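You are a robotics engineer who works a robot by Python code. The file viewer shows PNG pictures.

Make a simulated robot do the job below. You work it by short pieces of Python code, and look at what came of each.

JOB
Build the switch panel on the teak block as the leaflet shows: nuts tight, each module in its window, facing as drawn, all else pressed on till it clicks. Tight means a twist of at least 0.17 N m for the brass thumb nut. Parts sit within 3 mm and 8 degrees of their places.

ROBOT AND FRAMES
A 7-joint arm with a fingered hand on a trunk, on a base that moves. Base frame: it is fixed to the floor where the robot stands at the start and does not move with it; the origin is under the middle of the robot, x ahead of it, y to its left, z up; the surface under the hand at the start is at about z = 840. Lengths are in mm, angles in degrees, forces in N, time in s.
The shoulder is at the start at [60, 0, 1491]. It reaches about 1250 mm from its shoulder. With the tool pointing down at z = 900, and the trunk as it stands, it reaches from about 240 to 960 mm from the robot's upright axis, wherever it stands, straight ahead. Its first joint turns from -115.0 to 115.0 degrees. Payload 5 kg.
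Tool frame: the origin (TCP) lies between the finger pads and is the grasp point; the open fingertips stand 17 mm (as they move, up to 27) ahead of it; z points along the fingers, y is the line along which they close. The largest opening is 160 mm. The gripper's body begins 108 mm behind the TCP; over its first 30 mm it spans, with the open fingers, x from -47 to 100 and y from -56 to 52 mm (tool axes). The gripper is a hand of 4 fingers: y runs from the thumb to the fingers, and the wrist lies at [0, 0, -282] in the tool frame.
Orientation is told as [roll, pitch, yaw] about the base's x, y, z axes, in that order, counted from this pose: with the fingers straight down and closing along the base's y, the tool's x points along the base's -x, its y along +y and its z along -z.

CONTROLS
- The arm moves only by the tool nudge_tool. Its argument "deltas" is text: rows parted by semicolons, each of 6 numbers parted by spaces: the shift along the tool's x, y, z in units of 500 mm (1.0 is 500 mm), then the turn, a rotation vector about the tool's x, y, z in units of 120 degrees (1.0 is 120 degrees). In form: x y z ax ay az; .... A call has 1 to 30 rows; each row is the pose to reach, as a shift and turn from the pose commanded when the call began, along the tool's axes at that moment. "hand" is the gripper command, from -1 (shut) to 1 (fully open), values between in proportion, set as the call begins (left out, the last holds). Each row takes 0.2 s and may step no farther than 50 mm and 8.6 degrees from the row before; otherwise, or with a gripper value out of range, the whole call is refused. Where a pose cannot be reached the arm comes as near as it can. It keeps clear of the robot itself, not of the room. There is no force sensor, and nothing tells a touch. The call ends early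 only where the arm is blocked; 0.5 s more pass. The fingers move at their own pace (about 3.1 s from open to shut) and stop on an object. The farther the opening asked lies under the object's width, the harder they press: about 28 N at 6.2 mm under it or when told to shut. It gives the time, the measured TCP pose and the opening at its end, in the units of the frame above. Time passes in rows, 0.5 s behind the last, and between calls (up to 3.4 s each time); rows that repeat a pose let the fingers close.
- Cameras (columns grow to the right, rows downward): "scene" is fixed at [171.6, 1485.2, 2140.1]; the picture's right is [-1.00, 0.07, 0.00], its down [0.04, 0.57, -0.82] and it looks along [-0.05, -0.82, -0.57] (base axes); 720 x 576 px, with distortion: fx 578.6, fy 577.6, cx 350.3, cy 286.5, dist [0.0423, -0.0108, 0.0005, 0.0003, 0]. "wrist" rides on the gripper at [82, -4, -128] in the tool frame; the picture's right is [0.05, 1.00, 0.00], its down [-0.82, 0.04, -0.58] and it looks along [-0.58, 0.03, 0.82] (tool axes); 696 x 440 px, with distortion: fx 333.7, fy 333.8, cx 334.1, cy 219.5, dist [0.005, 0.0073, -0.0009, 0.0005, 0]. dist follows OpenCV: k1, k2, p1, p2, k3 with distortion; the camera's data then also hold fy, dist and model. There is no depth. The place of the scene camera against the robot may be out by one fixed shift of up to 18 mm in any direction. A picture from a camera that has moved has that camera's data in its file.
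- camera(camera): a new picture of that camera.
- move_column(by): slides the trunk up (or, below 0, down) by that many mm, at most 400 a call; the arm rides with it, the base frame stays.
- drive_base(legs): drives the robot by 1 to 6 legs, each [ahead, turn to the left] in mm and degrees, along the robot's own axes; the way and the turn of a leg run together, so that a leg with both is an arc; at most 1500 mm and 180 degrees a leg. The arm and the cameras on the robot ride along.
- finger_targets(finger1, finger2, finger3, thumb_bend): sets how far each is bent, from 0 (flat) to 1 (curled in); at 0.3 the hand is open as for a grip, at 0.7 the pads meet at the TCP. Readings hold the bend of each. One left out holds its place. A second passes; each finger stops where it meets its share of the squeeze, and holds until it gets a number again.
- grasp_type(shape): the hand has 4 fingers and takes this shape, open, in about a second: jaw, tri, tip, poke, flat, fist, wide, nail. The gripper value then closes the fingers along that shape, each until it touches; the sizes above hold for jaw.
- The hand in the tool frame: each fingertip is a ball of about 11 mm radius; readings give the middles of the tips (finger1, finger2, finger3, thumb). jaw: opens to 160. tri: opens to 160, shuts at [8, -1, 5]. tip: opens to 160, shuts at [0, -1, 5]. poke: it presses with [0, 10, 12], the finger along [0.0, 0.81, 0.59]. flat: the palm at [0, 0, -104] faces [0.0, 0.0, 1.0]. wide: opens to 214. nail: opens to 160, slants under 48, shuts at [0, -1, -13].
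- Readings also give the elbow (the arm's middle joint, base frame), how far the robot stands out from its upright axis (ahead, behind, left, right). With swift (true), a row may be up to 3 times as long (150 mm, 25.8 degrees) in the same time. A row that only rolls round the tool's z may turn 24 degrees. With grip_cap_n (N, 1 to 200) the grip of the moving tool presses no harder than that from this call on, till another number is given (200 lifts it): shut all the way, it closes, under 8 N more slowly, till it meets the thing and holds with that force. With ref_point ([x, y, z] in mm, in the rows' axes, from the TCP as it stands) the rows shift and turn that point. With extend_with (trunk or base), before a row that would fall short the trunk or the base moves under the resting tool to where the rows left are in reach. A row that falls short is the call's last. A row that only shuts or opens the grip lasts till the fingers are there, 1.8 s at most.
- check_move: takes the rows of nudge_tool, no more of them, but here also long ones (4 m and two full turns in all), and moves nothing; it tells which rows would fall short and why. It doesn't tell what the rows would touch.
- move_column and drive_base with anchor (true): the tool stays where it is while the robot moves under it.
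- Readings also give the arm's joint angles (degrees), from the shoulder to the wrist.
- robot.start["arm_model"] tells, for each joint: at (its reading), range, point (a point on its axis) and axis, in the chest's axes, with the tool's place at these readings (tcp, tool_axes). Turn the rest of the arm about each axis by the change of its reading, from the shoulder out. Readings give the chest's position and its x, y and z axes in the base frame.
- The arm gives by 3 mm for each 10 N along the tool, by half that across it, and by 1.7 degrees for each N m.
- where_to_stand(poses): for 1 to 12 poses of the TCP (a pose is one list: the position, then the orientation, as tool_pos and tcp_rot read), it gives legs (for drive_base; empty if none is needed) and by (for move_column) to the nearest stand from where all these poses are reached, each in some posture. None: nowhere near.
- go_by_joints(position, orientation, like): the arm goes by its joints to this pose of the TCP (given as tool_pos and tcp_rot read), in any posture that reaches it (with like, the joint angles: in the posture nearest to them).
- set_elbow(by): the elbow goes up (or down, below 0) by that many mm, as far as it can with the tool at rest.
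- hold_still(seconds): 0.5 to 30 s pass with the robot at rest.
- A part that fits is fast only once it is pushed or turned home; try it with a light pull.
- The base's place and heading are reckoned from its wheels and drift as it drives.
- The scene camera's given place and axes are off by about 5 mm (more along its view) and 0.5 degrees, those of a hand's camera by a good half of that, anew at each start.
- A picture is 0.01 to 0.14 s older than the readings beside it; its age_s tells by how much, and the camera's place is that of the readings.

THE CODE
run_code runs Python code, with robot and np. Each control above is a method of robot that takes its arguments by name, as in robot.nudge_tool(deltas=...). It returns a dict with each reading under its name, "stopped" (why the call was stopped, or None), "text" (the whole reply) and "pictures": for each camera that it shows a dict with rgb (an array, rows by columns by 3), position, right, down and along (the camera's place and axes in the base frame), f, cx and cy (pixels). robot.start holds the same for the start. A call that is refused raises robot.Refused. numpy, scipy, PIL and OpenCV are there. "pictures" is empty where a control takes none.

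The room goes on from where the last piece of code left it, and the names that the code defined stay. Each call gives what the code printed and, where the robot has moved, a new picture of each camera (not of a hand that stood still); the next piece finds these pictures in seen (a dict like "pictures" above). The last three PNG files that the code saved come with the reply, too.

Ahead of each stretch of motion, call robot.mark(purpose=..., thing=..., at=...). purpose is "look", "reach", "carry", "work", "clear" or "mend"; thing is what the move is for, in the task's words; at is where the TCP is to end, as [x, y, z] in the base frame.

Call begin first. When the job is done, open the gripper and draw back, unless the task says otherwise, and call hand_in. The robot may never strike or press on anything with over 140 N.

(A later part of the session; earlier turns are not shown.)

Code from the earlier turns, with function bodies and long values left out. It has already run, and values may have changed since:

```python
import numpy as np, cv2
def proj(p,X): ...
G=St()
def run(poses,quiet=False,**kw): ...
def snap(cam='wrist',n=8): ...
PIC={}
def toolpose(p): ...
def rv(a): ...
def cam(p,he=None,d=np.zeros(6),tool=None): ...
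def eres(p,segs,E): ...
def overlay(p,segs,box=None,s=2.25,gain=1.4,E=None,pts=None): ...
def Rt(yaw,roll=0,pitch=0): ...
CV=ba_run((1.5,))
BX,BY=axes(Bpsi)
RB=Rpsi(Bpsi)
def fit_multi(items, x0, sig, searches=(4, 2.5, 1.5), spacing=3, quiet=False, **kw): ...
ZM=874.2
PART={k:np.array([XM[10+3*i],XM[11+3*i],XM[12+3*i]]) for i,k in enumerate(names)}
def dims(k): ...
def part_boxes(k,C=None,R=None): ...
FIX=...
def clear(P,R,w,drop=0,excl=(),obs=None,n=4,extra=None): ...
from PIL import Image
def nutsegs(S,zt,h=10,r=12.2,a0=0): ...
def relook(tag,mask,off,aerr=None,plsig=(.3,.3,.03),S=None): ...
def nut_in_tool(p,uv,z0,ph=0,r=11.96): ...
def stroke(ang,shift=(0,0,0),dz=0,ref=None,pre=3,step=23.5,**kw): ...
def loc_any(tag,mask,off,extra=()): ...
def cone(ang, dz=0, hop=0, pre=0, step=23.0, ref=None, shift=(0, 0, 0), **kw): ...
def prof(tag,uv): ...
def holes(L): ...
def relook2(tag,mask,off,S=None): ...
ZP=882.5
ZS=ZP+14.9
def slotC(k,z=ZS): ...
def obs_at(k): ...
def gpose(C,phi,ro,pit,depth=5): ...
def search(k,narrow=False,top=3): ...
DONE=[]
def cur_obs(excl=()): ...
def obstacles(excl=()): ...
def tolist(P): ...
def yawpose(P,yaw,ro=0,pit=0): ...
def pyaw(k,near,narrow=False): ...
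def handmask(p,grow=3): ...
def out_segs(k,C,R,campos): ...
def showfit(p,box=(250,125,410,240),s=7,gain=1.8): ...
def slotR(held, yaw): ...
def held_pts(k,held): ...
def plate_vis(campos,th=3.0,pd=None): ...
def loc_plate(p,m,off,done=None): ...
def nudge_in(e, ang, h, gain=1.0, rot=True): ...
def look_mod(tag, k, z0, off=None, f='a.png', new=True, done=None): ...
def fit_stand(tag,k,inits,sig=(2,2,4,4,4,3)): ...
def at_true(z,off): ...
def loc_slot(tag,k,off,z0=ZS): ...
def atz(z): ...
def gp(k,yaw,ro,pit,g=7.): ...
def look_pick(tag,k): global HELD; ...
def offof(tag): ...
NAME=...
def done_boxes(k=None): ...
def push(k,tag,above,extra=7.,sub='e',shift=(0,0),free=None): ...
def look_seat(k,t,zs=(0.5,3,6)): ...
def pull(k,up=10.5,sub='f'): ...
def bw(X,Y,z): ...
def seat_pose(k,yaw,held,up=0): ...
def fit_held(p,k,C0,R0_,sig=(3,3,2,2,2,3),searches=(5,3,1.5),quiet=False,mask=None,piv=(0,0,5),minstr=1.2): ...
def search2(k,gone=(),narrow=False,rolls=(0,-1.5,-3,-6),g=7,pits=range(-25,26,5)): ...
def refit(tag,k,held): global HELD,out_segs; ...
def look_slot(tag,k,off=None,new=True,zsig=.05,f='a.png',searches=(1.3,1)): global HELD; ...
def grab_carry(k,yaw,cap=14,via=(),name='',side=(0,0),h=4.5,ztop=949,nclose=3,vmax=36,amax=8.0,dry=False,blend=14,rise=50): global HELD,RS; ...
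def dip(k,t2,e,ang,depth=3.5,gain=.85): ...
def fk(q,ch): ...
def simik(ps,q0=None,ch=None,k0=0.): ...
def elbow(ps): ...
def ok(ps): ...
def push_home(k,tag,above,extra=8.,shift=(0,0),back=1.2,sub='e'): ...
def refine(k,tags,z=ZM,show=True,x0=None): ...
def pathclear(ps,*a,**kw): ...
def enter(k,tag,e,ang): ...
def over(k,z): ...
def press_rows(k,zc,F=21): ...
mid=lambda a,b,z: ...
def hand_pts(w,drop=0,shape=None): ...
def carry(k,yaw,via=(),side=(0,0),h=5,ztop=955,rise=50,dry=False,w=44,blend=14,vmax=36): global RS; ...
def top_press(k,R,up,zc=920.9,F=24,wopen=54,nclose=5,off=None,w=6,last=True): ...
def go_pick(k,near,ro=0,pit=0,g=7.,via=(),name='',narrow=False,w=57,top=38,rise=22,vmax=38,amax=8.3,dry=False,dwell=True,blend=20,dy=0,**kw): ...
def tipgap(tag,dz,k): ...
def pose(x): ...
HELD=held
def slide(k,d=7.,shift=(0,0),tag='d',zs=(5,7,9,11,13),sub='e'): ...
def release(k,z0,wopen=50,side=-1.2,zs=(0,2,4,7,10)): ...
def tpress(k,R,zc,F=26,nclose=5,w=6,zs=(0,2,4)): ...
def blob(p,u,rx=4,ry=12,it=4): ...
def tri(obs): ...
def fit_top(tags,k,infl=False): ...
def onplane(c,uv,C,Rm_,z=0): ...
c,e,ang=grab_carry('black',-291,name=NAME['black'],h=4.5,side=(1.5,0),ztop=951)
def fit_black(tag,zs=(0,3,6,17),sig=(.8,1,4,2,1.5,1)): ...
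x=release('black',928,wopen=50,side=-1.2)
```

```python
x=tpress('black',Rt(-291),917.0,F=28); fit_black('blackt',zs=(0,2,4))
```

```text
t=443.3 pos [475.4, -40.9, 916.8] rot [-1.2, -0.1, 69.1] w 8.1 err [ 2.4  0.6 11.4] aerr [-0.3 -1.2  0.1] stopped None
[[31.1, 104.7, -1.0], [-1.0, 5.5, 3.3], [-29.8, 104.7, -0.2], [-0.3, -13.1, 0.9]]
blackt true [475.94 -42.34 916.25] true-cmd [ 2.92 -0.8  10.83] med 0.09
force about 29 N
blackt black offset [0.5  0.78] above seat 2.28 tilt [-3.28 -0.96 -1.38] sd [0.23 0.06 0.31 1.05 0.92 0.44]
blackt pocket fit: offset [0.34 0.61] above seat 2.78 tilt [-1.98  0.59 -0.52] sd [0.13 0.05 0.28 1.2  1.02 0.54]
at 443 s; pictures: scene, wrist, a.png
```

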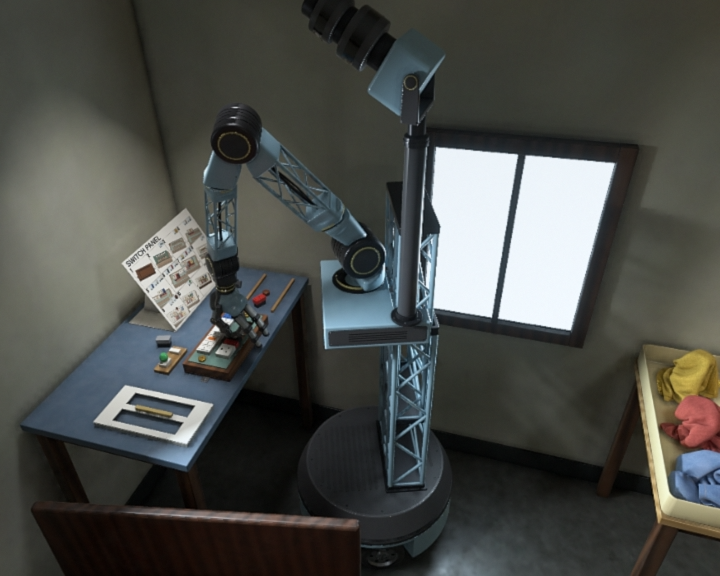

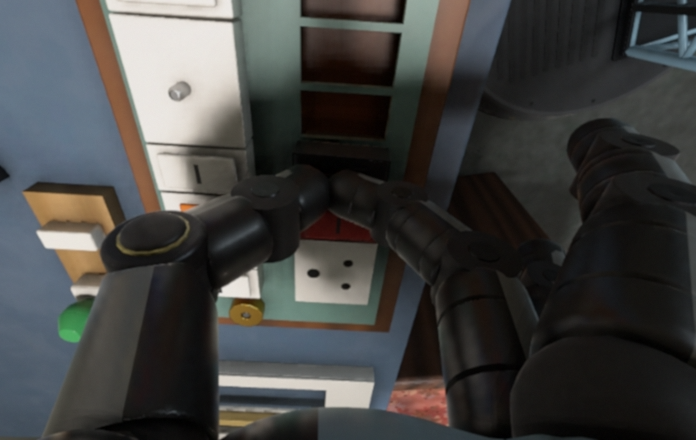

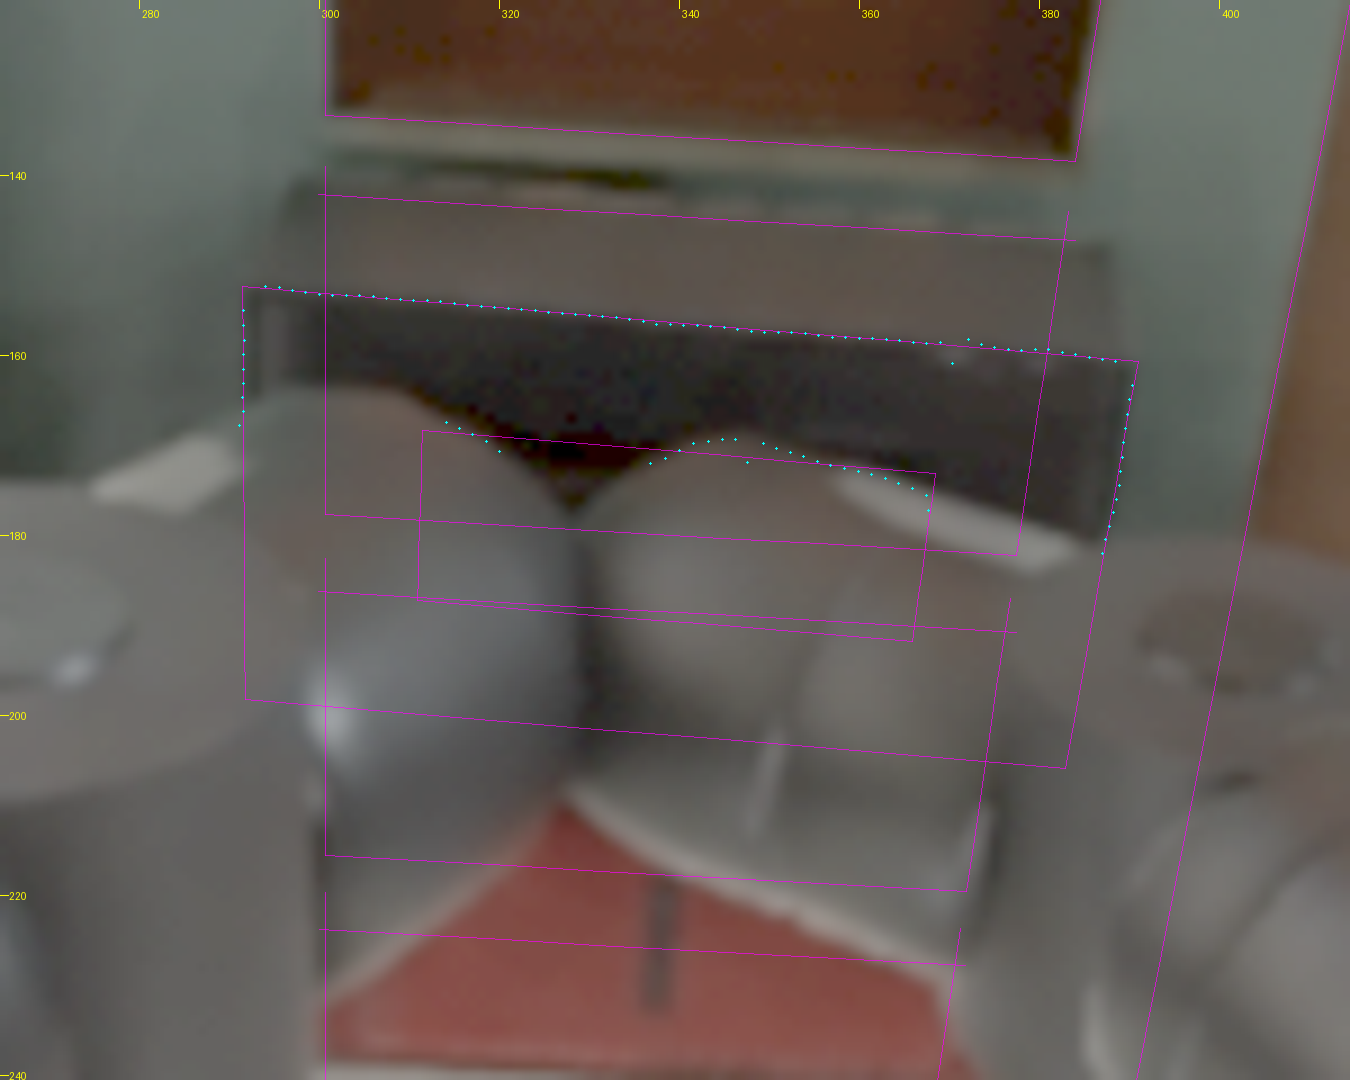

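```python
def seatview(tag,k,gain=2.6,s=9):
    c=CV[tag]; C=slotC(k,ZS); W_=dims(k)[0]/2; P=lambda a,b,z:C+RB@[a,b,z]
    sx=np.sign((c['position']-C)@BX)
    S=[(P(sx*W_,-23.05,z),P(sx*W_,23.05,z)) for z in(0,-14.9)]+[(P(sx*W_,b,0),P(sx*W_,b,-14.9)) for b in(-23.05,23.05)]
    u=proj(c,P(sx*W_,0,-7)); return overlay(c,S,(u[0]-65,u[1]-28,u[0]+65,u[1]+22),s,gain)
print([t for t in PIC if t.startswith(('red1','pin3'))])
ims=[seatview('blackt','black'),seatview('red1t','red1',1.6),seatview('pin3t','pin3',1.0)]
I=Image.new('RGB',(ims[0].width,sum(i.height for i in ims))); y=0
for i in ims: I.paste(i,(0,y)); y+=i.height
I.save('a.png')
for t in('blackt','red1t','pin3t'): print(t,CV[t]['T'][0],RB.T@(CV[t]['T'][0]-slotC(t[:-1])),PIC[t]['tips'])
```

```text
['red1a', 'red1a2', 'red1a3', 'red1b', 'red1c', 'red1d', 'red1e', 'red1t', 'pin3a', 'pin3b', 'pin3c', 'pin3d', 'pin3e', 'pin3t', 'pin3u', 'pin3v', 'pin3w', 'pin3f', 'pin3g', 'pin3h', 'pin3r']
blackt [475.94 -42.34 916.25] [-0.58  4.28 18.85] [[ 31.1 104.7  -1. ]
 [ -1.    5.5   3.3]
 [-29.8 104.7  -0.2]
 [ -0.3 -13.1   0.9]]
red1t [485.64 -18.52 918.48] [-0.8   4.78 21.08] [[ 29.9  99.7   1.9]
 [ -0.7  14.3   6.5]
 [-29.8  99.1   3.5]
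 [ -0.1  -8.3   0. ]]
pin3t [496.46  17.25 917.27] [ 0.18  2.04 19.87] [[ 29.6 124.  -13.5]
 [ -0.1  10.7   5.4]
 [-30.5 123.6 -13.8]
 [  0.1 -13.1   1.5]]
at 443 s; pictures: a.png
```

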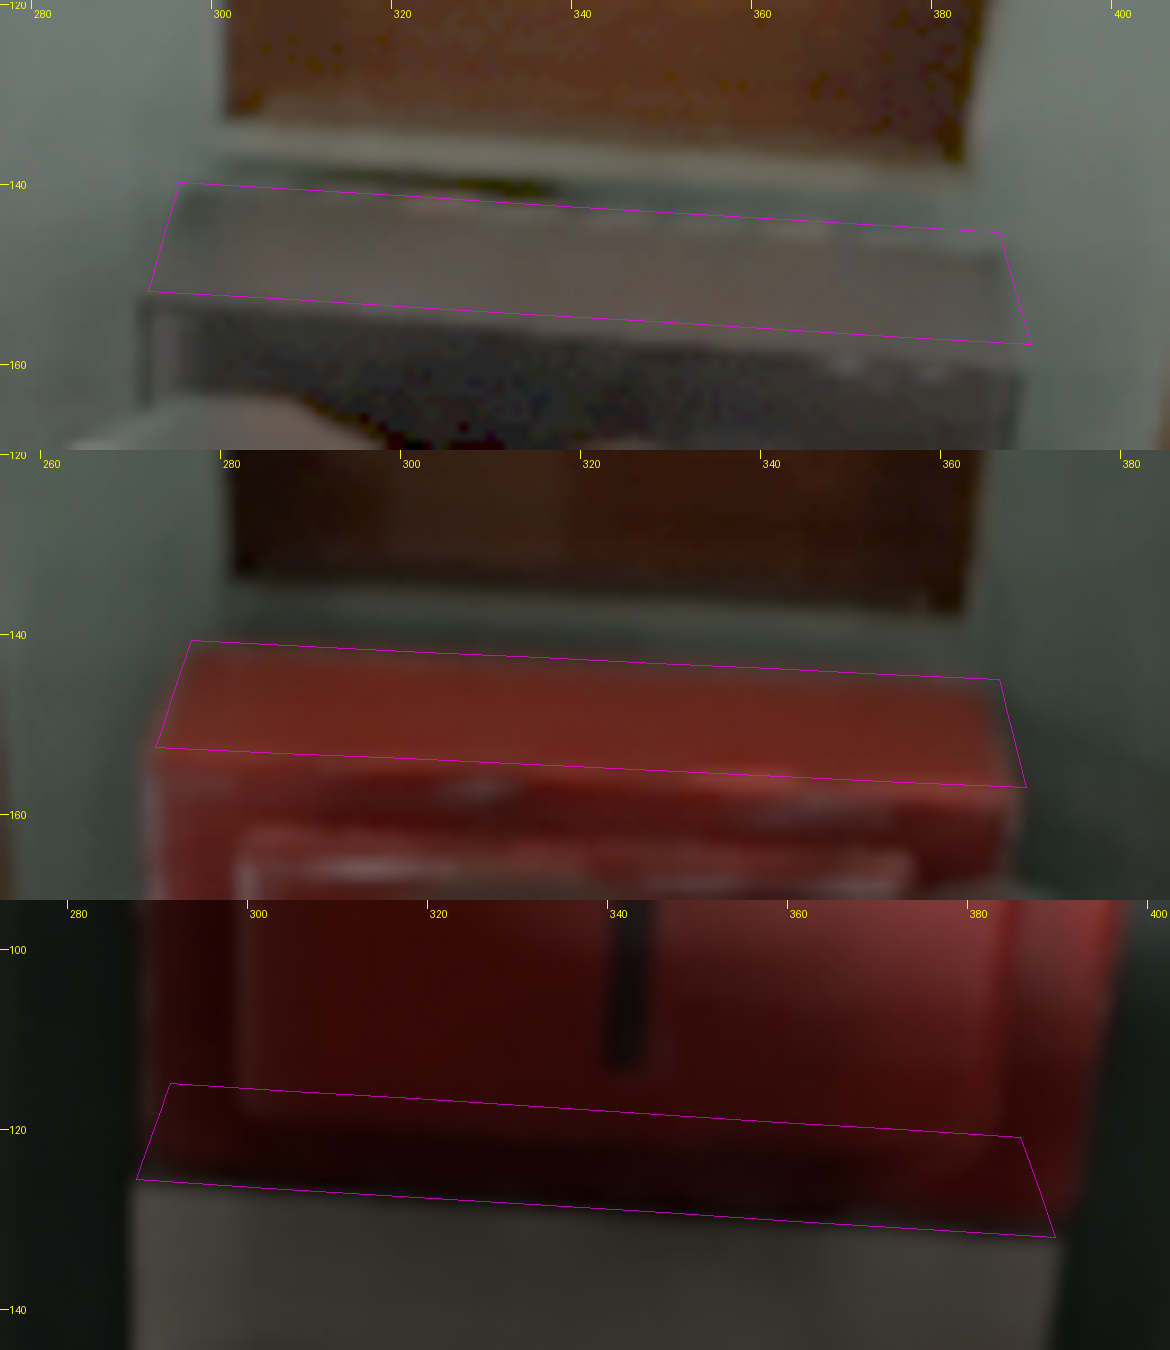

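```python
Pz=G.P.copy()
robot.mark(purpose='work',thing=NAME['black'],at=tolist(Pz+[0,0,16]-7*BY))
r=run([(Pz+[0,0,9],G.R),(Pz+[0,0,15]-3*BY,G.R),(Pz+[0,0,16]-7*BY,G.R)]); print(r['fingertips'])
t='blacku'; PIC[t]=snap('wrist',24); loc_slot(t,'black',np.array(r['tool_pos'])-G.P+[-.5,-.3,.3])
fit_stand(t,'black',[[0,0,ZS+z,0,0,0] for z in(0,2,4)],sig=(.6,1,4,2,1,1)); fit_black(t,zs=(0,2,4))
seatview(t,'black').save('b.png')
```

```text
t=444.4 pos [466.5, -37.5, 922.7] rot [-0.1, 0.0, 69.0] w 5.8 err [0.  1.5 1.3] aerr [-0.  -0.1  0. ] stopped None
[[30.4, 124.7, -14.9], [-0.3, 13.8, 6.2], [-30.4, 119.8, -10.8], [0.0, -16.4, 4.4]]
blacku true [465.62 -38.31 923.28] true-cmd [-0.86  0.72  1.86] med 0.10
blacku black offset [0.7  0.39] above seat 2.79 tilt [-1.81 -0.67 -1.53] sd [0.23 0.06 0.3  0.86 0.9  0.37]
blacku pocket fit: offset [0.52 0.22] above seat 3.13 tilt [-0.47  1.46 -1.1 ] sd [0.14 0.05 0.27 1.18 0.44 0.49]
at 444 s; pictures: scene, wrist, a.png, b.png
```

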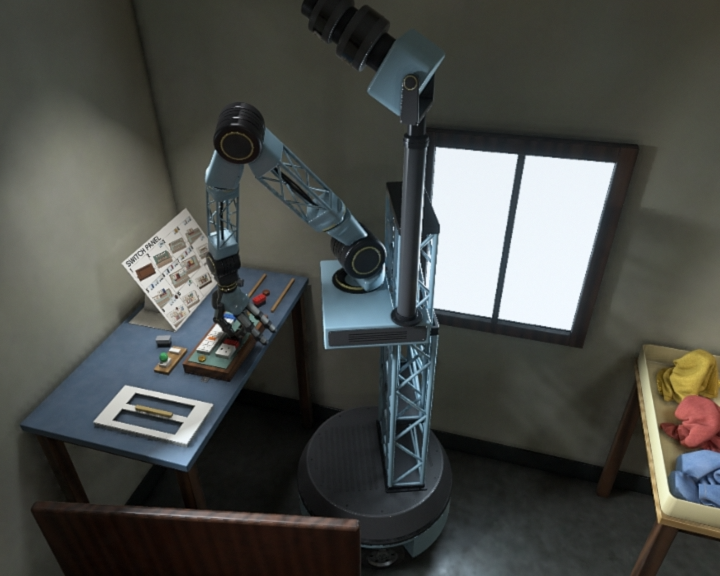

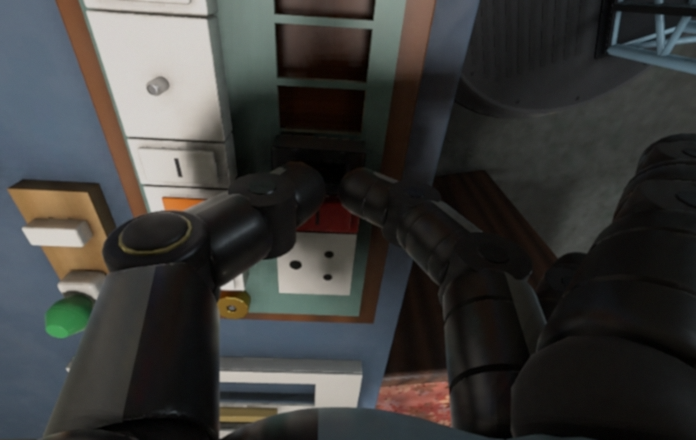

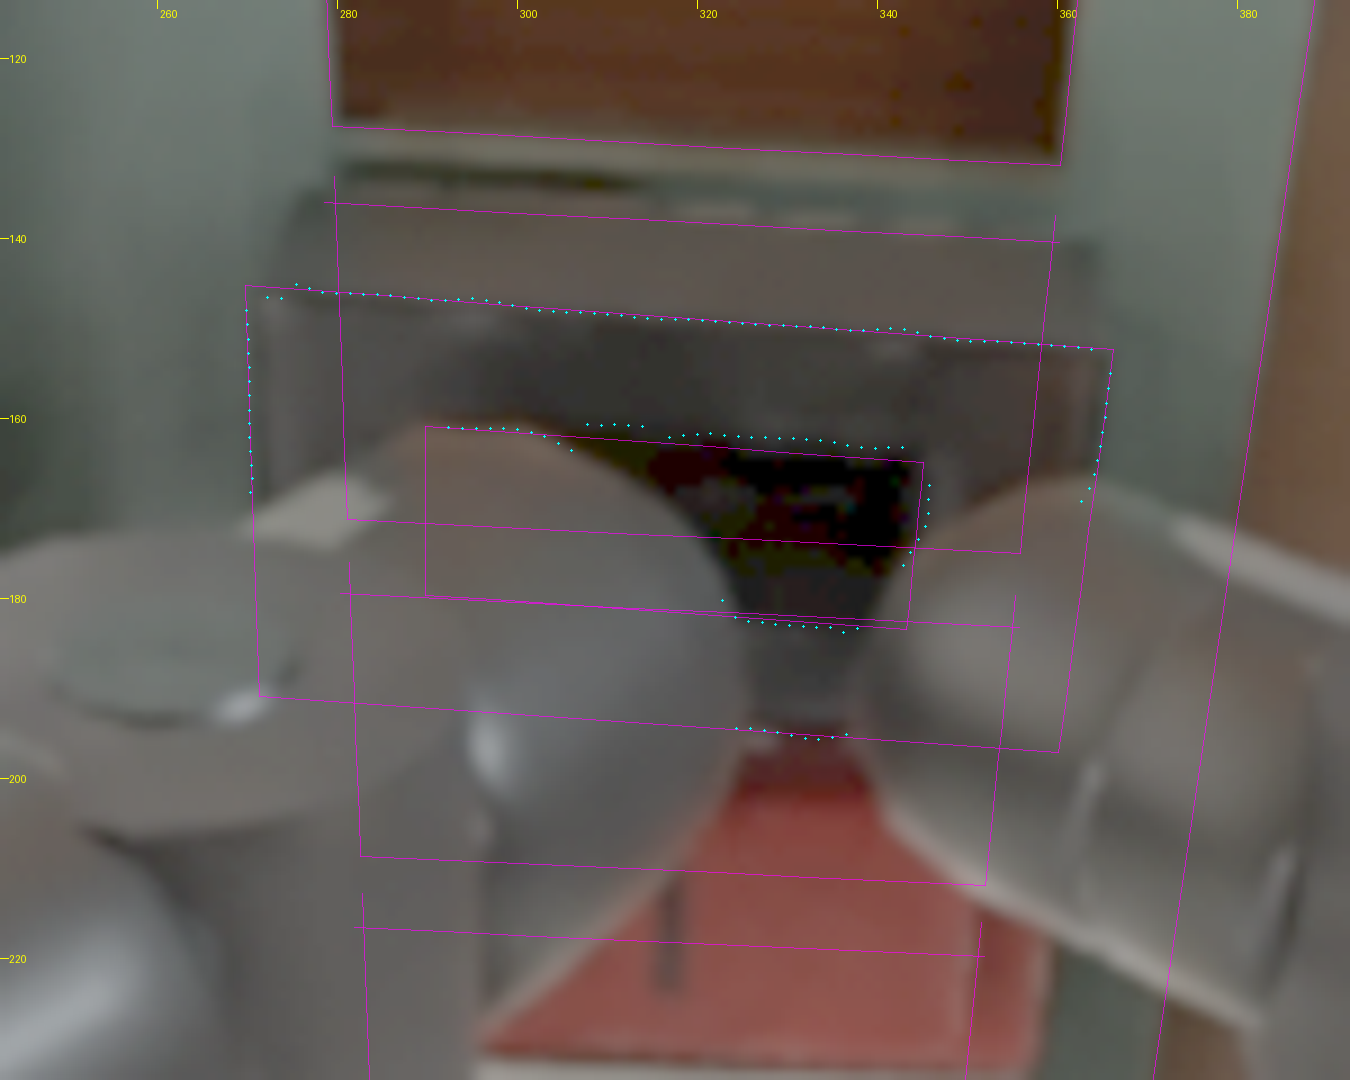

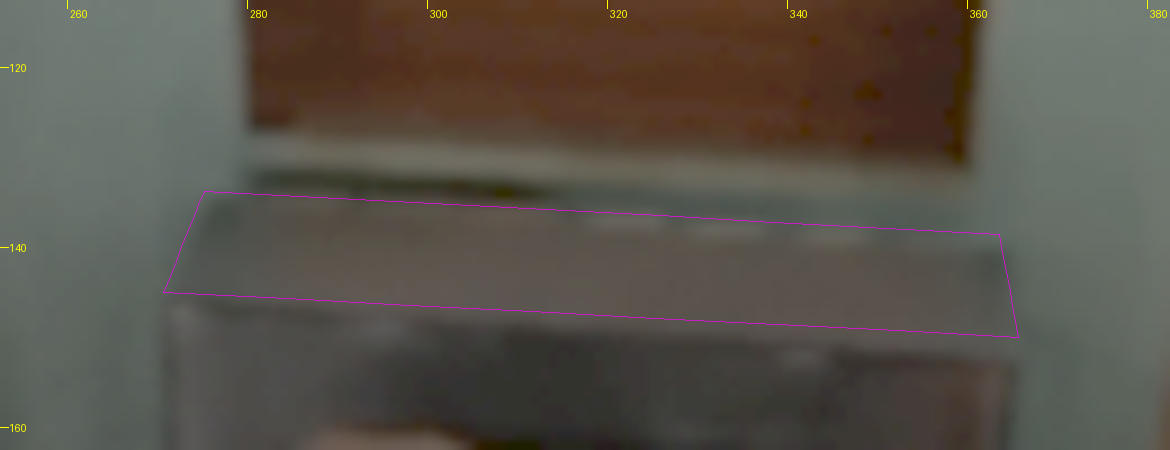

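```python
Pz=G.P.copy(); G.free=offof('blacku')[2]
d=923.28-916.5+35*.33
robot.mark(purpose='work',thing=NAME['black'],at=tolist(Pz-[0,0,7]))
r=run([(Pz-[0,0,z]-1.0*BY*z/d,G.R) for z in(5,10,14,d,d+.3)]); print(r['fingertips'])
t='blackv'; PIC[t]=snap('wrist',24); loc_slot(t,'black',np.array(r['tool_pos'])-G.P+[-.5,-.3,.3]); print('force %.0f'%((offof(t)[2]-G.free)/.3))
fit_stand(t,'black',[[0,0,ZS+z,0,0,0] for z in(0,2,4)],sig=(.6,1,4,2,1,1)); fit_black(t,zs=(0,2,4))
seatview(t,'black').save('b.png')
```

```text
t=445.9 pos [467.1, -37.0, 917.7] rot [-0.8, -0.1, 69.0] w 9.7 err [ 1.6  1.7 14.9] aerr [-0.2 -0.8 -0. ] stopped None
[[30.4, 124.7, -14.9], [0.2, 14.9, 5.0], [-30.5, 125.4, -15.1], [0.3, -14.9, 2.8]]
blackv true [465.88 -38.5  918.05] true-cmd [ 0.35  0.17 15.26] med 0.14
force 45
blackv black offset [ 0.57 -0.82] above seat 2.47 tilt [-0.02 -1.23  1.46] sd [0.23 0.06 0.34 0.85 0.9  0.37]
blackv pocket fit: offset [ 0.61 -0.64] above seat 3.08 tilt [-0.66  1.82  0.49] sd [0.16 0.05 0.3  1.28 0.47 0.55]
at 446 s; pictures: scene, wrist, a.png, b.png
```

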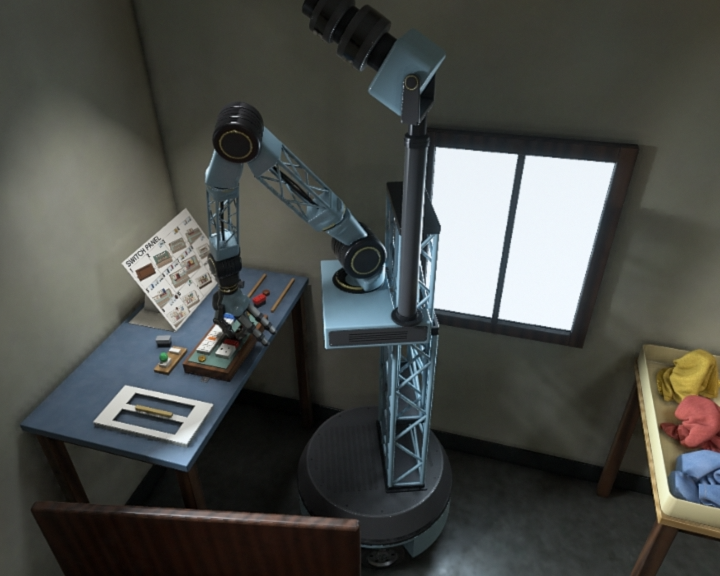

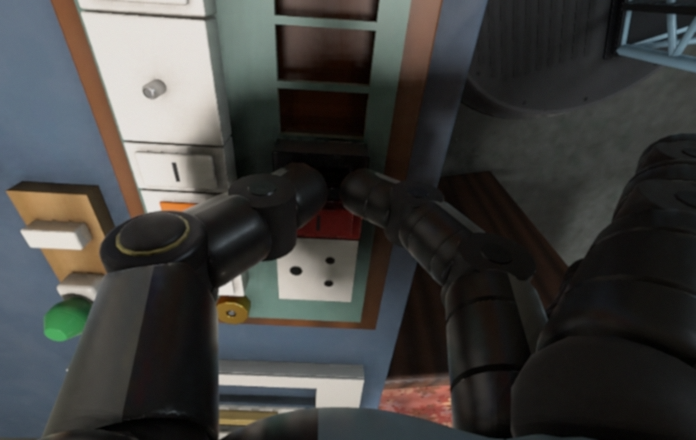

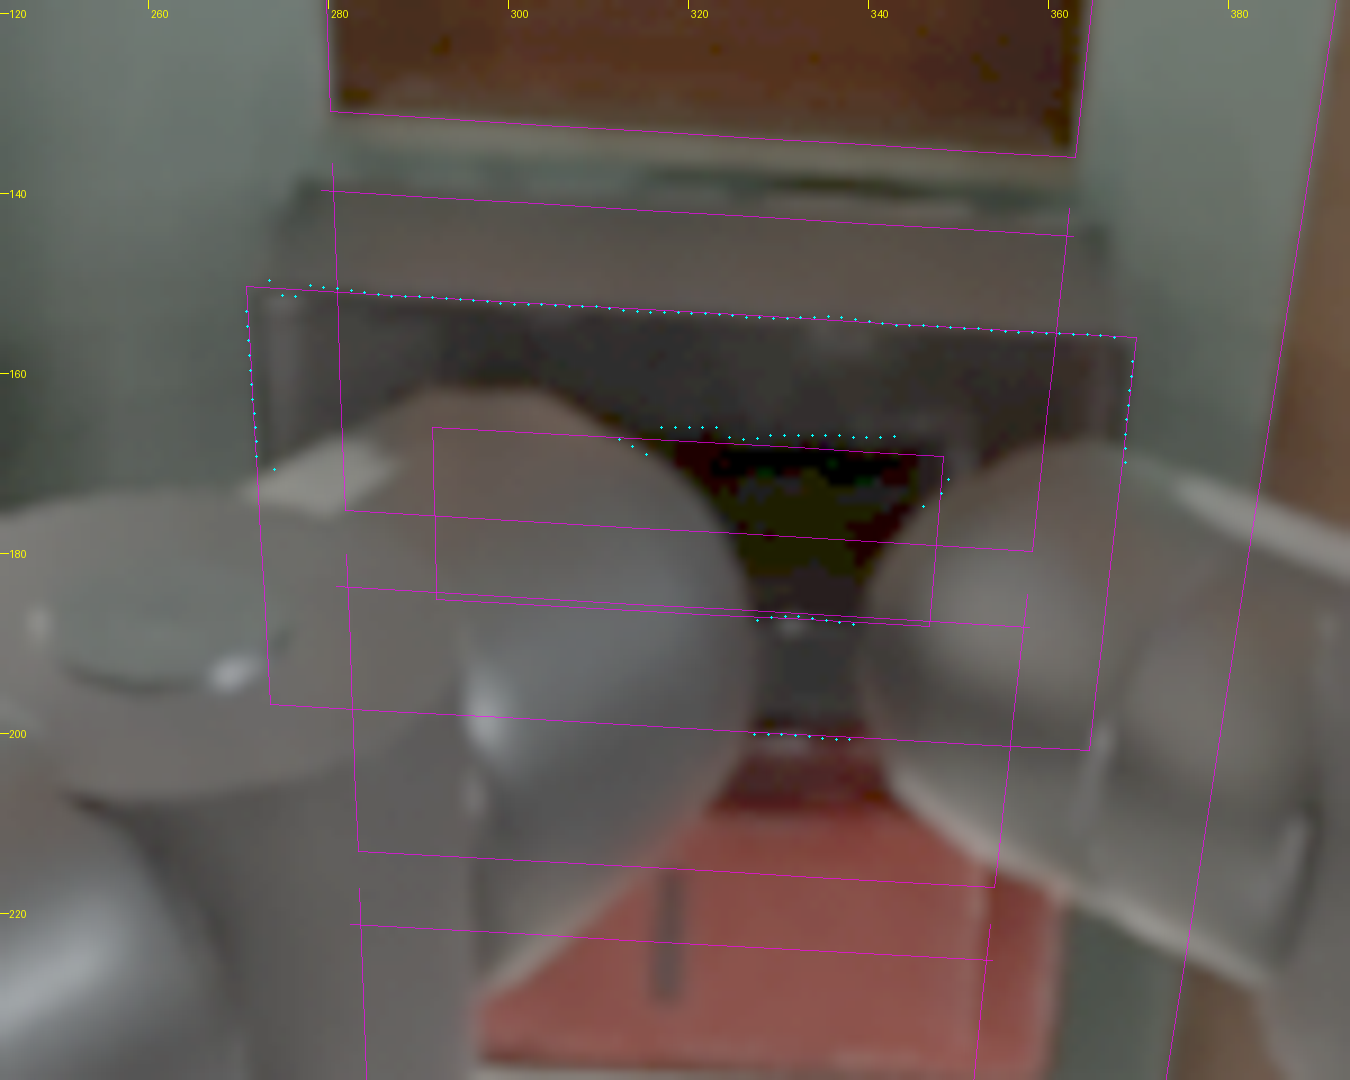

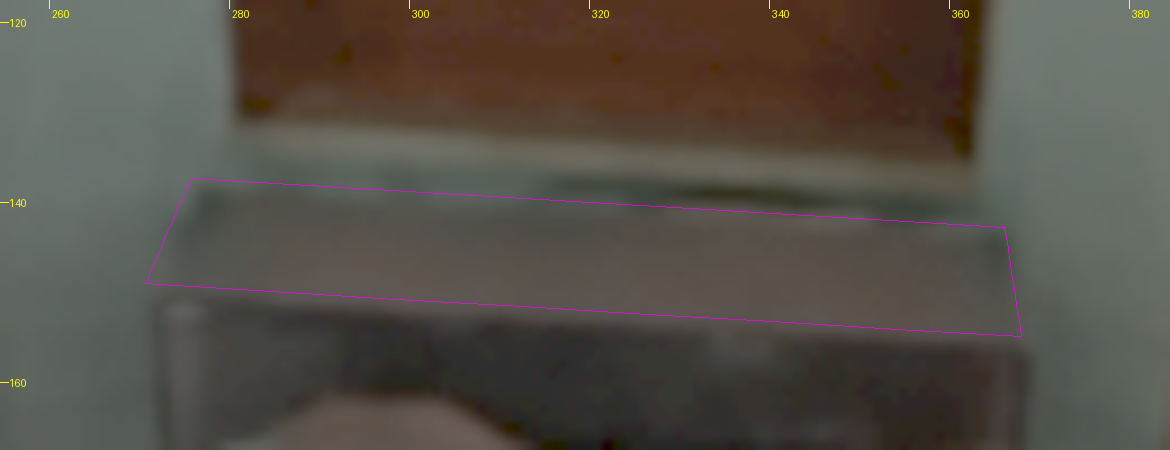

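```python
DONE.append('black')
print({k:PART[k] for k in('grey','red2','yellow')}); print(NAME)
for k_ in('grey','red2','yellow'):
    print(k_); print(search2(k_,[]))
```

```text
{'grey': array([718.02, -94.02,  -2.8 ]), 'red2': array([ 405.26, -299.71, -136.2 ]), 'yellow': array([ 520.92, -340.25,  -42.98])}
{'w1': 'white switch', 'w2': 'white switch', 'w3': 'white switch', 'w4': 'white switch', 'orange': 'orange indicator', 'blue': 'blue switch', 'reg': 'regulator', 'red1': 'red switch', 'red2': 'red switch', 'pin3': 'three-pin socket', 'black': 'fuse holder', 'grey': 'grey blank', 'yellow': 'yellow socket'}
grey
grey  yaw 87 phi 288 (9.3, 0, -15, (12.0, 'block', 'idle'), (11.6, 'block', 'idle')) (9.3, -1.5, -10, (13.0, 'block', 'idle'), (12.0, 'block', 'idle'))
grey  yaw -93 phi 108 (12.0, 0, 0, (19.5, 'board', 'th'), (18.8, 'board', 'th')) (11.2, 0, 5, (19.5, 'board', 'th'), (18.8, 'board', 'th'))
None
red2
red2  yaw -46 phi 155 (2.0, -6, 5, (7.9, 'knob', 'th'), (7.6, 'block', 'idle')) (0.3, -6, 0, (7.8, 'knob', 'th'), (5.1, 'block', 'idle'))
red2  yaw -226 phi 335 (12.0, 0, 0, (12.8, 'knob', 'f2'), (15.1, 'knob', 'f2')) (11.2, 0, 5, (12.7, 'knob', 'f2'), (15.0, 'knob', 'f2'))
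None
yellow
yellow  yaw 47 phi 248 (6.4, -6, 5, (20.1, 'block', 'idle'), (12.8, 'red2', 'idle')) (5.7, -6, 10, (16.8, 'block', 'idle'), (14.9, 'block', 'idle'))
yellow  yaw -133 phi 68 (-2.2, -6, 25, (6.4, 'leaflet', 'idle'), (9.0, 'leaflet', 'idle')) (-3.3, -6, 20, (4.5, 'leaflet', 'idle'), (7.2, 'leaflet', 'idle'))
None
at 446 s; pictures: none, as the robot has not moved
```

```python
G.off=np.array([-0.9,0.2,1.8])
o=cur_obs(('grey','table'))
for ro,pit in((0,-8),(0,-10),(0,-12),(0,-15),(-1.5,-10)):
    P,R=gp('grey',pyaw('grey',-273),ro,pit); print(ro,pit,clear(P+G.off,R,57,0,obs=o,n=3),clear(P+G.off,R,44,7,obs=o,n=3))
Pg,Rg=gp('grey',pyaw('grey',-273),0,-12)
go_pick('grey',-273,0,-12,rise=50,top=55,dwell=False,dry=True)
print([t for t in CV if t not in()][-40:])
```

```text
0 -8 [(8.7, 'block', 'idle'), (19.0, 'board', 'f2'), (19.6, 'orange', 'idle')] [(9.0, 'block', 'idle'), (19.0, 'board', 'f2'), (28.6, 'orange', 'idle')]
0 -10 [(9.7, 'block', 'idle'), (19.0, 'board', 'f2'), (19.9, 'orange', 'idle')] [(9.7, 'block', 'idle'), (19.0, 'board', 'f2'), (26.8, 'leaflet', 'cam')]
0 -12 [(10.7, 'block', 'idle'), (19.0, 'board', 'f2'), (20.2, 'orange', 'idle')] [(10.4, 'block', 'idle'), (19.0, 'board', 'f2'), (23.7, 'leaflet', 'cam')]
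0 -15 [(12.0, 'block', 'idle'), (19.0, 'board', 'f2'), (19.0, 'leaflet', 'palm')] [(11.6, 'block', 'idle'), (19.0, 'board', 'f2'), (19.0, 'leaflet', 'palm')]
-1.5 -10 [(13.0, 'block', 'idle'), (19.8, 'board', 'f2'), (20.8, 'orange', 'idle')] [(12.0, 'block', 'idle'), (19.7, 'board', 'f2'), (23.7, 'leaflet', 'cam')]
('elbow X -84..-63, end', array([ -63.,  -48., 1515.]), 'j7 132')
yaw -272.80430173127843 12 [(4.8, 'grey', 'f2', 11), (10.7, 'block', 'idle', 11), (19.0, 'board', 'f2', 11), (20.2, 'orange', 'idle', 11), (25.3, 'w3', 'idle', 10)] True
['bluek', 'bluel', 'bluem', 'w4b', 'w4c', 'w4d', 'w4e', 'regb', 'regc', 'regd', 'rege', 'fr', 'red1b', 'red1c', 'red1d', 'red1e', 'red1t', 'pin3b', 'pin3c', 'pin3d', 'pin3e', 'pin3t', 'pin3u', 'pin3v', 'pin3w', 'pin3f', 'pin3g', 'pin3h', 'pin3r', 'right2', 'right3', 'blackh', 'blackb', 'blackc', 'blackd', 'blacke', 'blackr', 'blackt', 'blacku', 'blackv']
at 446 s; pictures: scene, wrist
```

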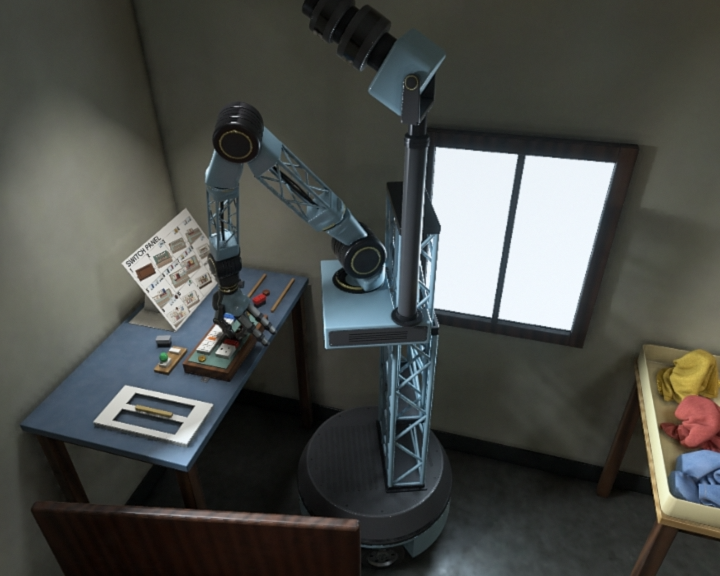

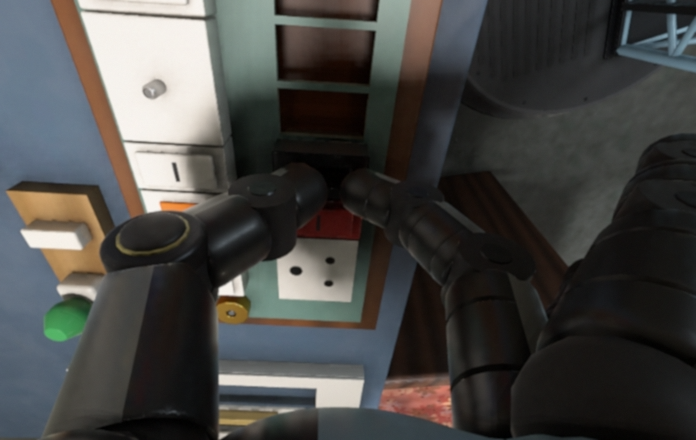

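```python
def seen_in(X,tags=None,margin=25):
    out=[]
    for t,c in CV.items():
        if t not in PIC or 'T' not in c: continue
        d=np.array(X)-c['position']
        if d@np.array(c['along'])<=0: continue
        u=np.ravel(proj(c,np.array(X)))
        if margin<u[0]<696-margin and margin<u[1]<440-margin:
            try: m=handmask(PIC[t],6)
            except Exception: continue
            if not m[int(u[1]),int(u[0])]: out.append((t,int(np.linalg.norm(d)),u.astype(int).tolist()))
    return out
v=seen_in(np.r_[PART['grey'][:2],ZM]); print(v)
```

```text
[('L2', 293, [605, 106]), ('C1', 270, [407, 261]), ('M2', 232, [270, 289]), ('L5b', 313, [391, 400]), ('L7b', 322, [365, 378]), ('pin3w', 356, [34, 44]), ('right2', 497, [288, 384]), ('blackh', 498, [241, 383])]
at 446 s; pictures: none, as the robot has not moved
```

```python
x=refine('grey',['M2','C1','L2','L5b','L7b']); print(x)
```

```text
fit [718.35 -93.18  -2.95 874.42] n [71, 7, 37, 55, 61] med [0.65, 0.24, 0.47, 0.42, 0.29] sd [0.06 0.1  0.19 0.08]
grey was [718.02 -94.02  -2.8 ] block [-51.95 215.45] 18.08043202390085
[718.35 -93.18  -2.95 874.42]
at 446 s; pictures: grey.png
```

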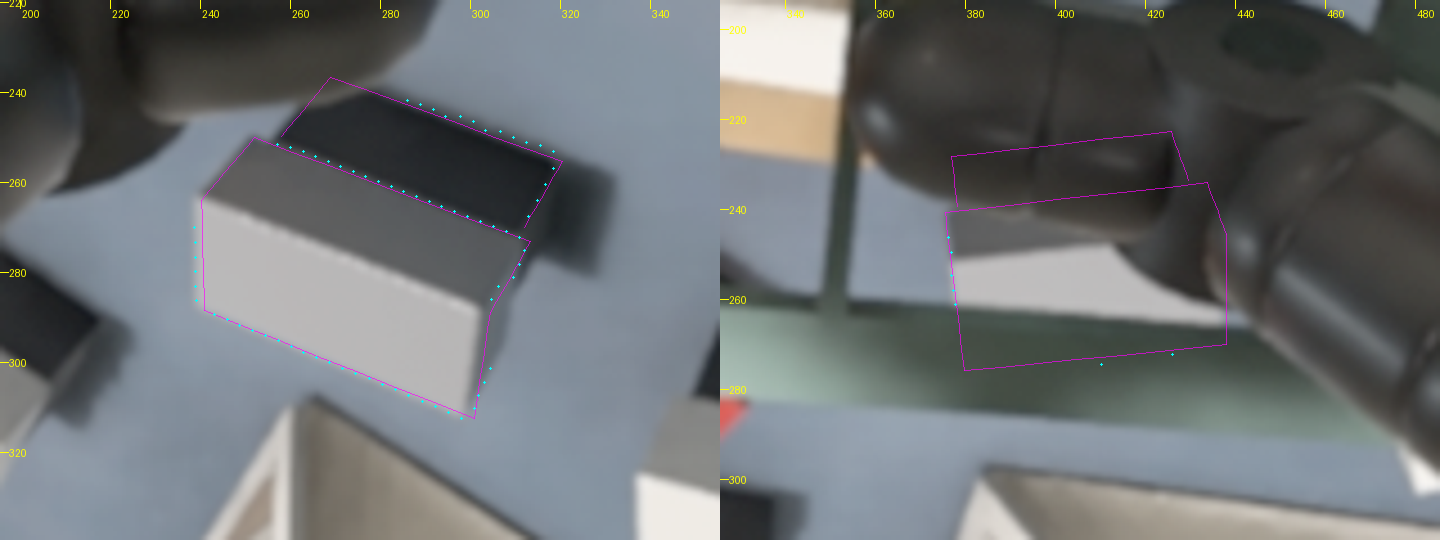

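```python
PART['grey']=x[:3].copy(); G.off=np.array([-1.3,-0.3,1.5])
go_pick('grey',-273,0,-11,rise=52,top=55,dwell=False,w=58)
```

```text
('elbow X -85..-68, end', array([ -68.,  -51., 1515.]), 'j7 133')
yaw -272.95212427288914 12 [(5.3, 'grey', 'f2', 11), (10.2, 'block', 'idle', 11), (18.4, 'board', 'f2', 11), (20.0, 'orange', 'idle', 11), (24.8, 'w2', 'idle', 10)] True
t=448.7 pos [718.6, -91.8, 881.4] rot [0.1, -11.0, 87.1] w 56.0 err [-0.7  1.7  1.7] aerr [0.  0.1 0.1] stopped None
grey in tool [0.24 0.92 7.8 ] err [-0.44  1.22  0.83] dyaw -0.6 med 0.24 | top vs pinch (world) [-1.18  0.65 -2.73]
at 449 s; pictures: scene, wrist, a.png
```

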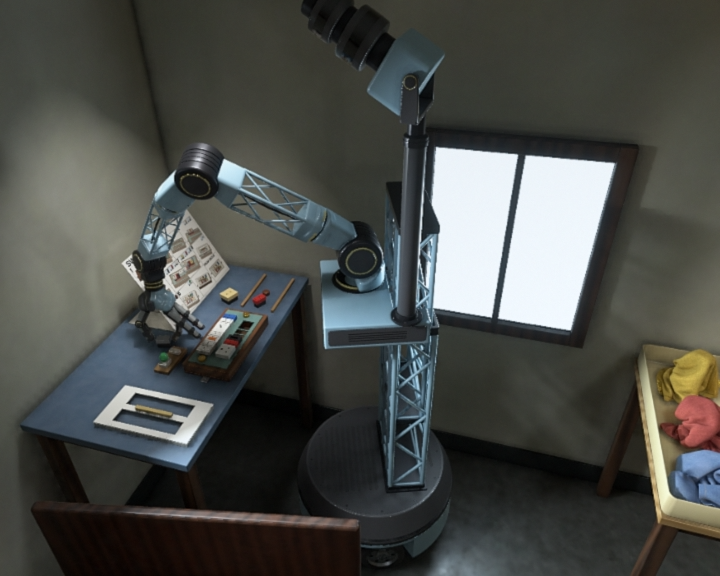

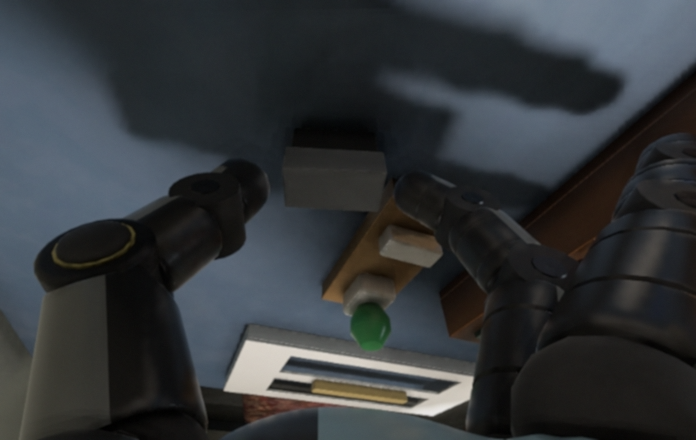

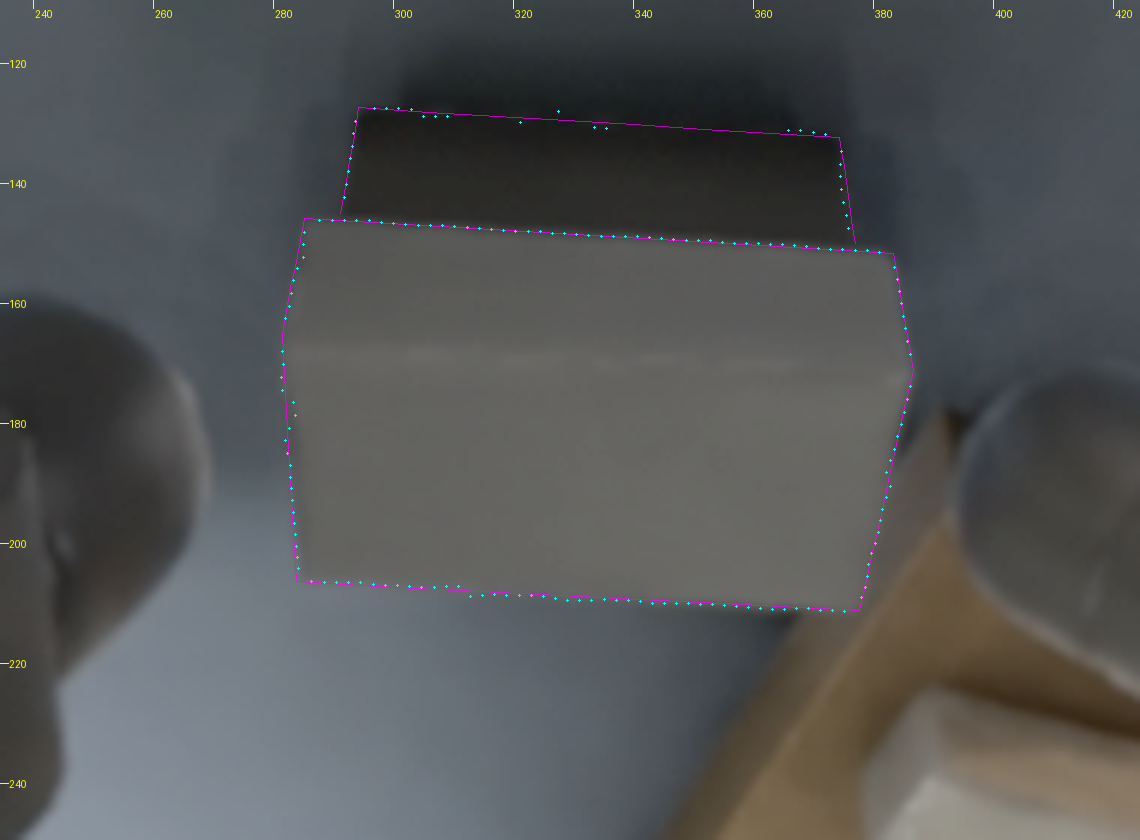

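```python
p=PIC['greya']; CV['greya']=cam(p,None,np.r_[p['cmd'][0]-toolpose(p)[0]+G.off-G.R@G.err,0,0,0])
print(part_boxes('reg',slotC('reg'),RB))
G.off=np.array([-0.9,0.1,1.9])
grab_carry('grey',-291,name=NAME['grey'],h=4.5,side=(1.3,0),ztop=955,rise=62,dry=True)
```

```text
[(array([ 521.48, -101.46,  889.95]), array([[-0.36,  0.93,  0.  ],
       [-0.93, -0.36,  0.  ],
       [ 0.  ,  0.  ,  1.  ]]), (np.float64(25.1), np.float64(23.05), np.float64(7.45))), (array([ 521.48, -101.46,  872.5 ]), array([[-0.36,  0.93,  0.  ],
       [-0.93, -0.36,  0.  ],
       [ 0.  ,  0.  ,  1.  ]]), (np.float64(23.15), np.float64(20.65), np.float64(10.0)))]
('elbow X -67..8, end', array([   8., -151., 1647.]), 'j7 118')
12 [(4.0, 'black', 'held', 11), (4.5, 'block', 'held', 11), (14.2, 'w3', 'held', 7), (15.4, 'reg', 'th', 11), (16.4, 'board', 'held', 0)] True
at seat [(-3.4, 'reg', 'th'), (2.9, 'block', 'th'), (3.0, 'w3', 'th'), (4.0, 'black', 'f2')]
at 449 s; pictures: scene, wrist
```

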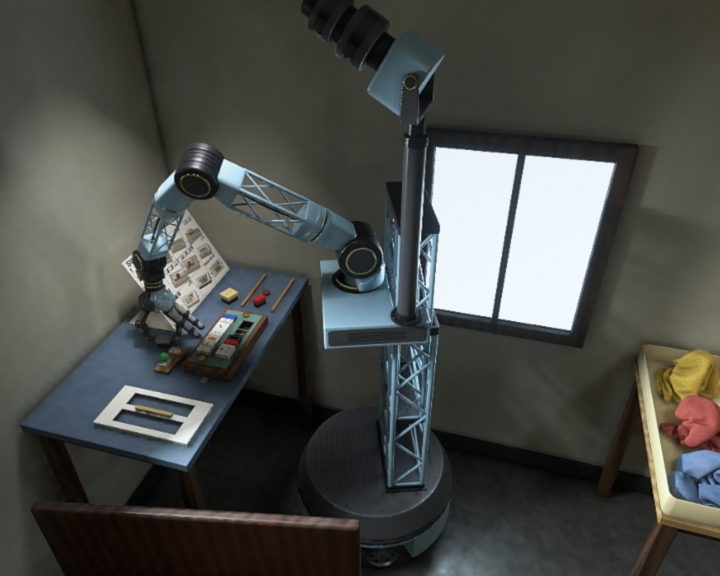

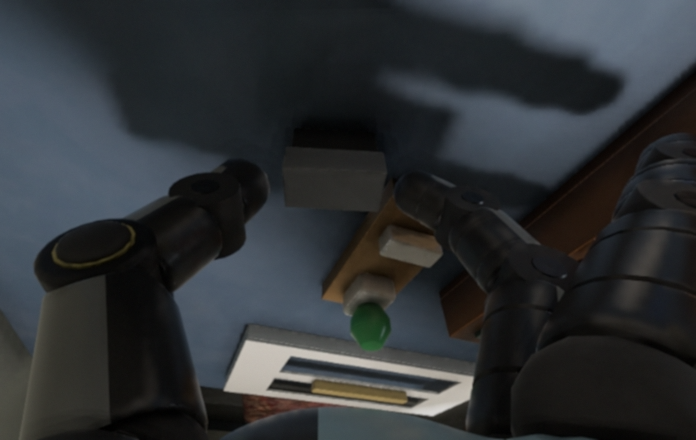

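```python
FIX['shaft']=[(slotC('reg',903.4),RB,(3.6,3.6,6.2))]
grab_carry('grey',-291,name=NAME['grey'],h=4.5,side=(1.3,0),ztop=955,rise=62,dry=True)
held=(HELD[0]*[1,0,0]+[0,0,7],HELD[1])
for up in(8,5,3,2): print(up,clear(*seat_pose('grey',-291,held,up),42,18,excl=('grey',),n=4))
```

```text
('elbow X -67..8, end', array([   8., -151., 1647.]), 'j7 118')
12 [(4.0, 'black', 'held', 11), (4.5, 'block', 'held', 11), (11.6, 'shaft', 'held', 8), (14.2, 'w3', 'held', 7), (15.4, 'reg', 'th', 11)] True
at seat [(-3.4, 'reg', 'th'), (2.9, 'block', 'th'), (3.0, 'w3', 'th'), (4.0, 'black', 'f2')]
8 [(1.4, 'reg', 'th'), (6.4, 'w3', 'th'), (6.7, 'black', 'f2'), (12.3, 'block', 'th')]
5 [(-0.6, 'reg', 'th'), (5.0, 'w3', 'th'), (5.5, 'black', 'f2'), (9.3, 'block', 'th')]
3 [(-1.6, 'reg', 'th'), (4.3, 'w3', 'th'), (4.9, 'black', 'f2'), (7.3, 'block', 'th')]
2 [(-2.1, 'reg', 'th'), (4.0, 'w3', 'th'), (4.7, 'black', 'f2'), (6.3, 'block', 'th')]
at 449 s; pictures: scene, wrist
```

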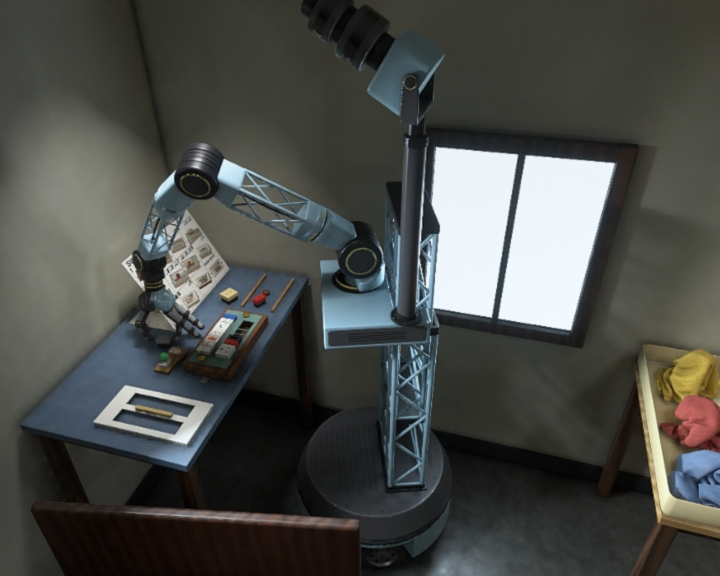

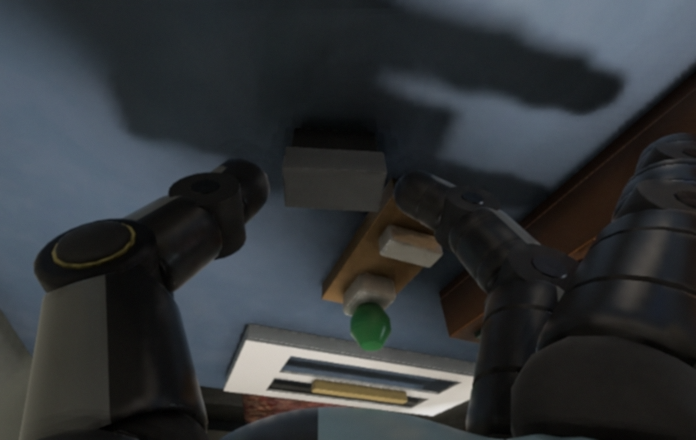

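```python
c,e,ang=grab_carry('grey',-291,name=NAME['grey'],h=4.5,side=(1.3,0),ztop=955,rise=62)
```

```text
('elbow X -67..8, end', array([   8., -151., 1647.]), 'j7 118')
12 [(4.0, 'black', 'held', 11), (4.5, 'block', 'held', 11), (11.6, 'shaft', 'held', 8), (14.2, 'w3', 'held', 7), (15.4, 'reg', 'th', 11)] True
t=452.6 pos [461.4, -66.0, 927.5] rot [0.0, -10.9, 69.7] w 41.3 err [-1.6  1.1  0.5] aerr [ 0.2 -0.1  0.2] stopped None
[[29.2, 99.1, 3.1], [-0.4, 31.3, 5.9], [-29.5, 94.9, 3.6], [0.0, -33.4, 4.7]]
in grip [1.51 0.82 5.77] expected [0.68 0.2  6.96] turned [1.8  0.56 0.52] sd [0.08 0.04 0.15 0.23 0.14 0.15]
greyb held [1.5  0.8  5.76] (0.22) | bottom vs window [3.12 0.33 4.81] tilt [ 1.79 -0.58 -1.06] | true-cmd [-1.2  -0.25  1.16] med 0.10 n 261
at 453 s; pictures: scene, wrist, b.png, a.png
```

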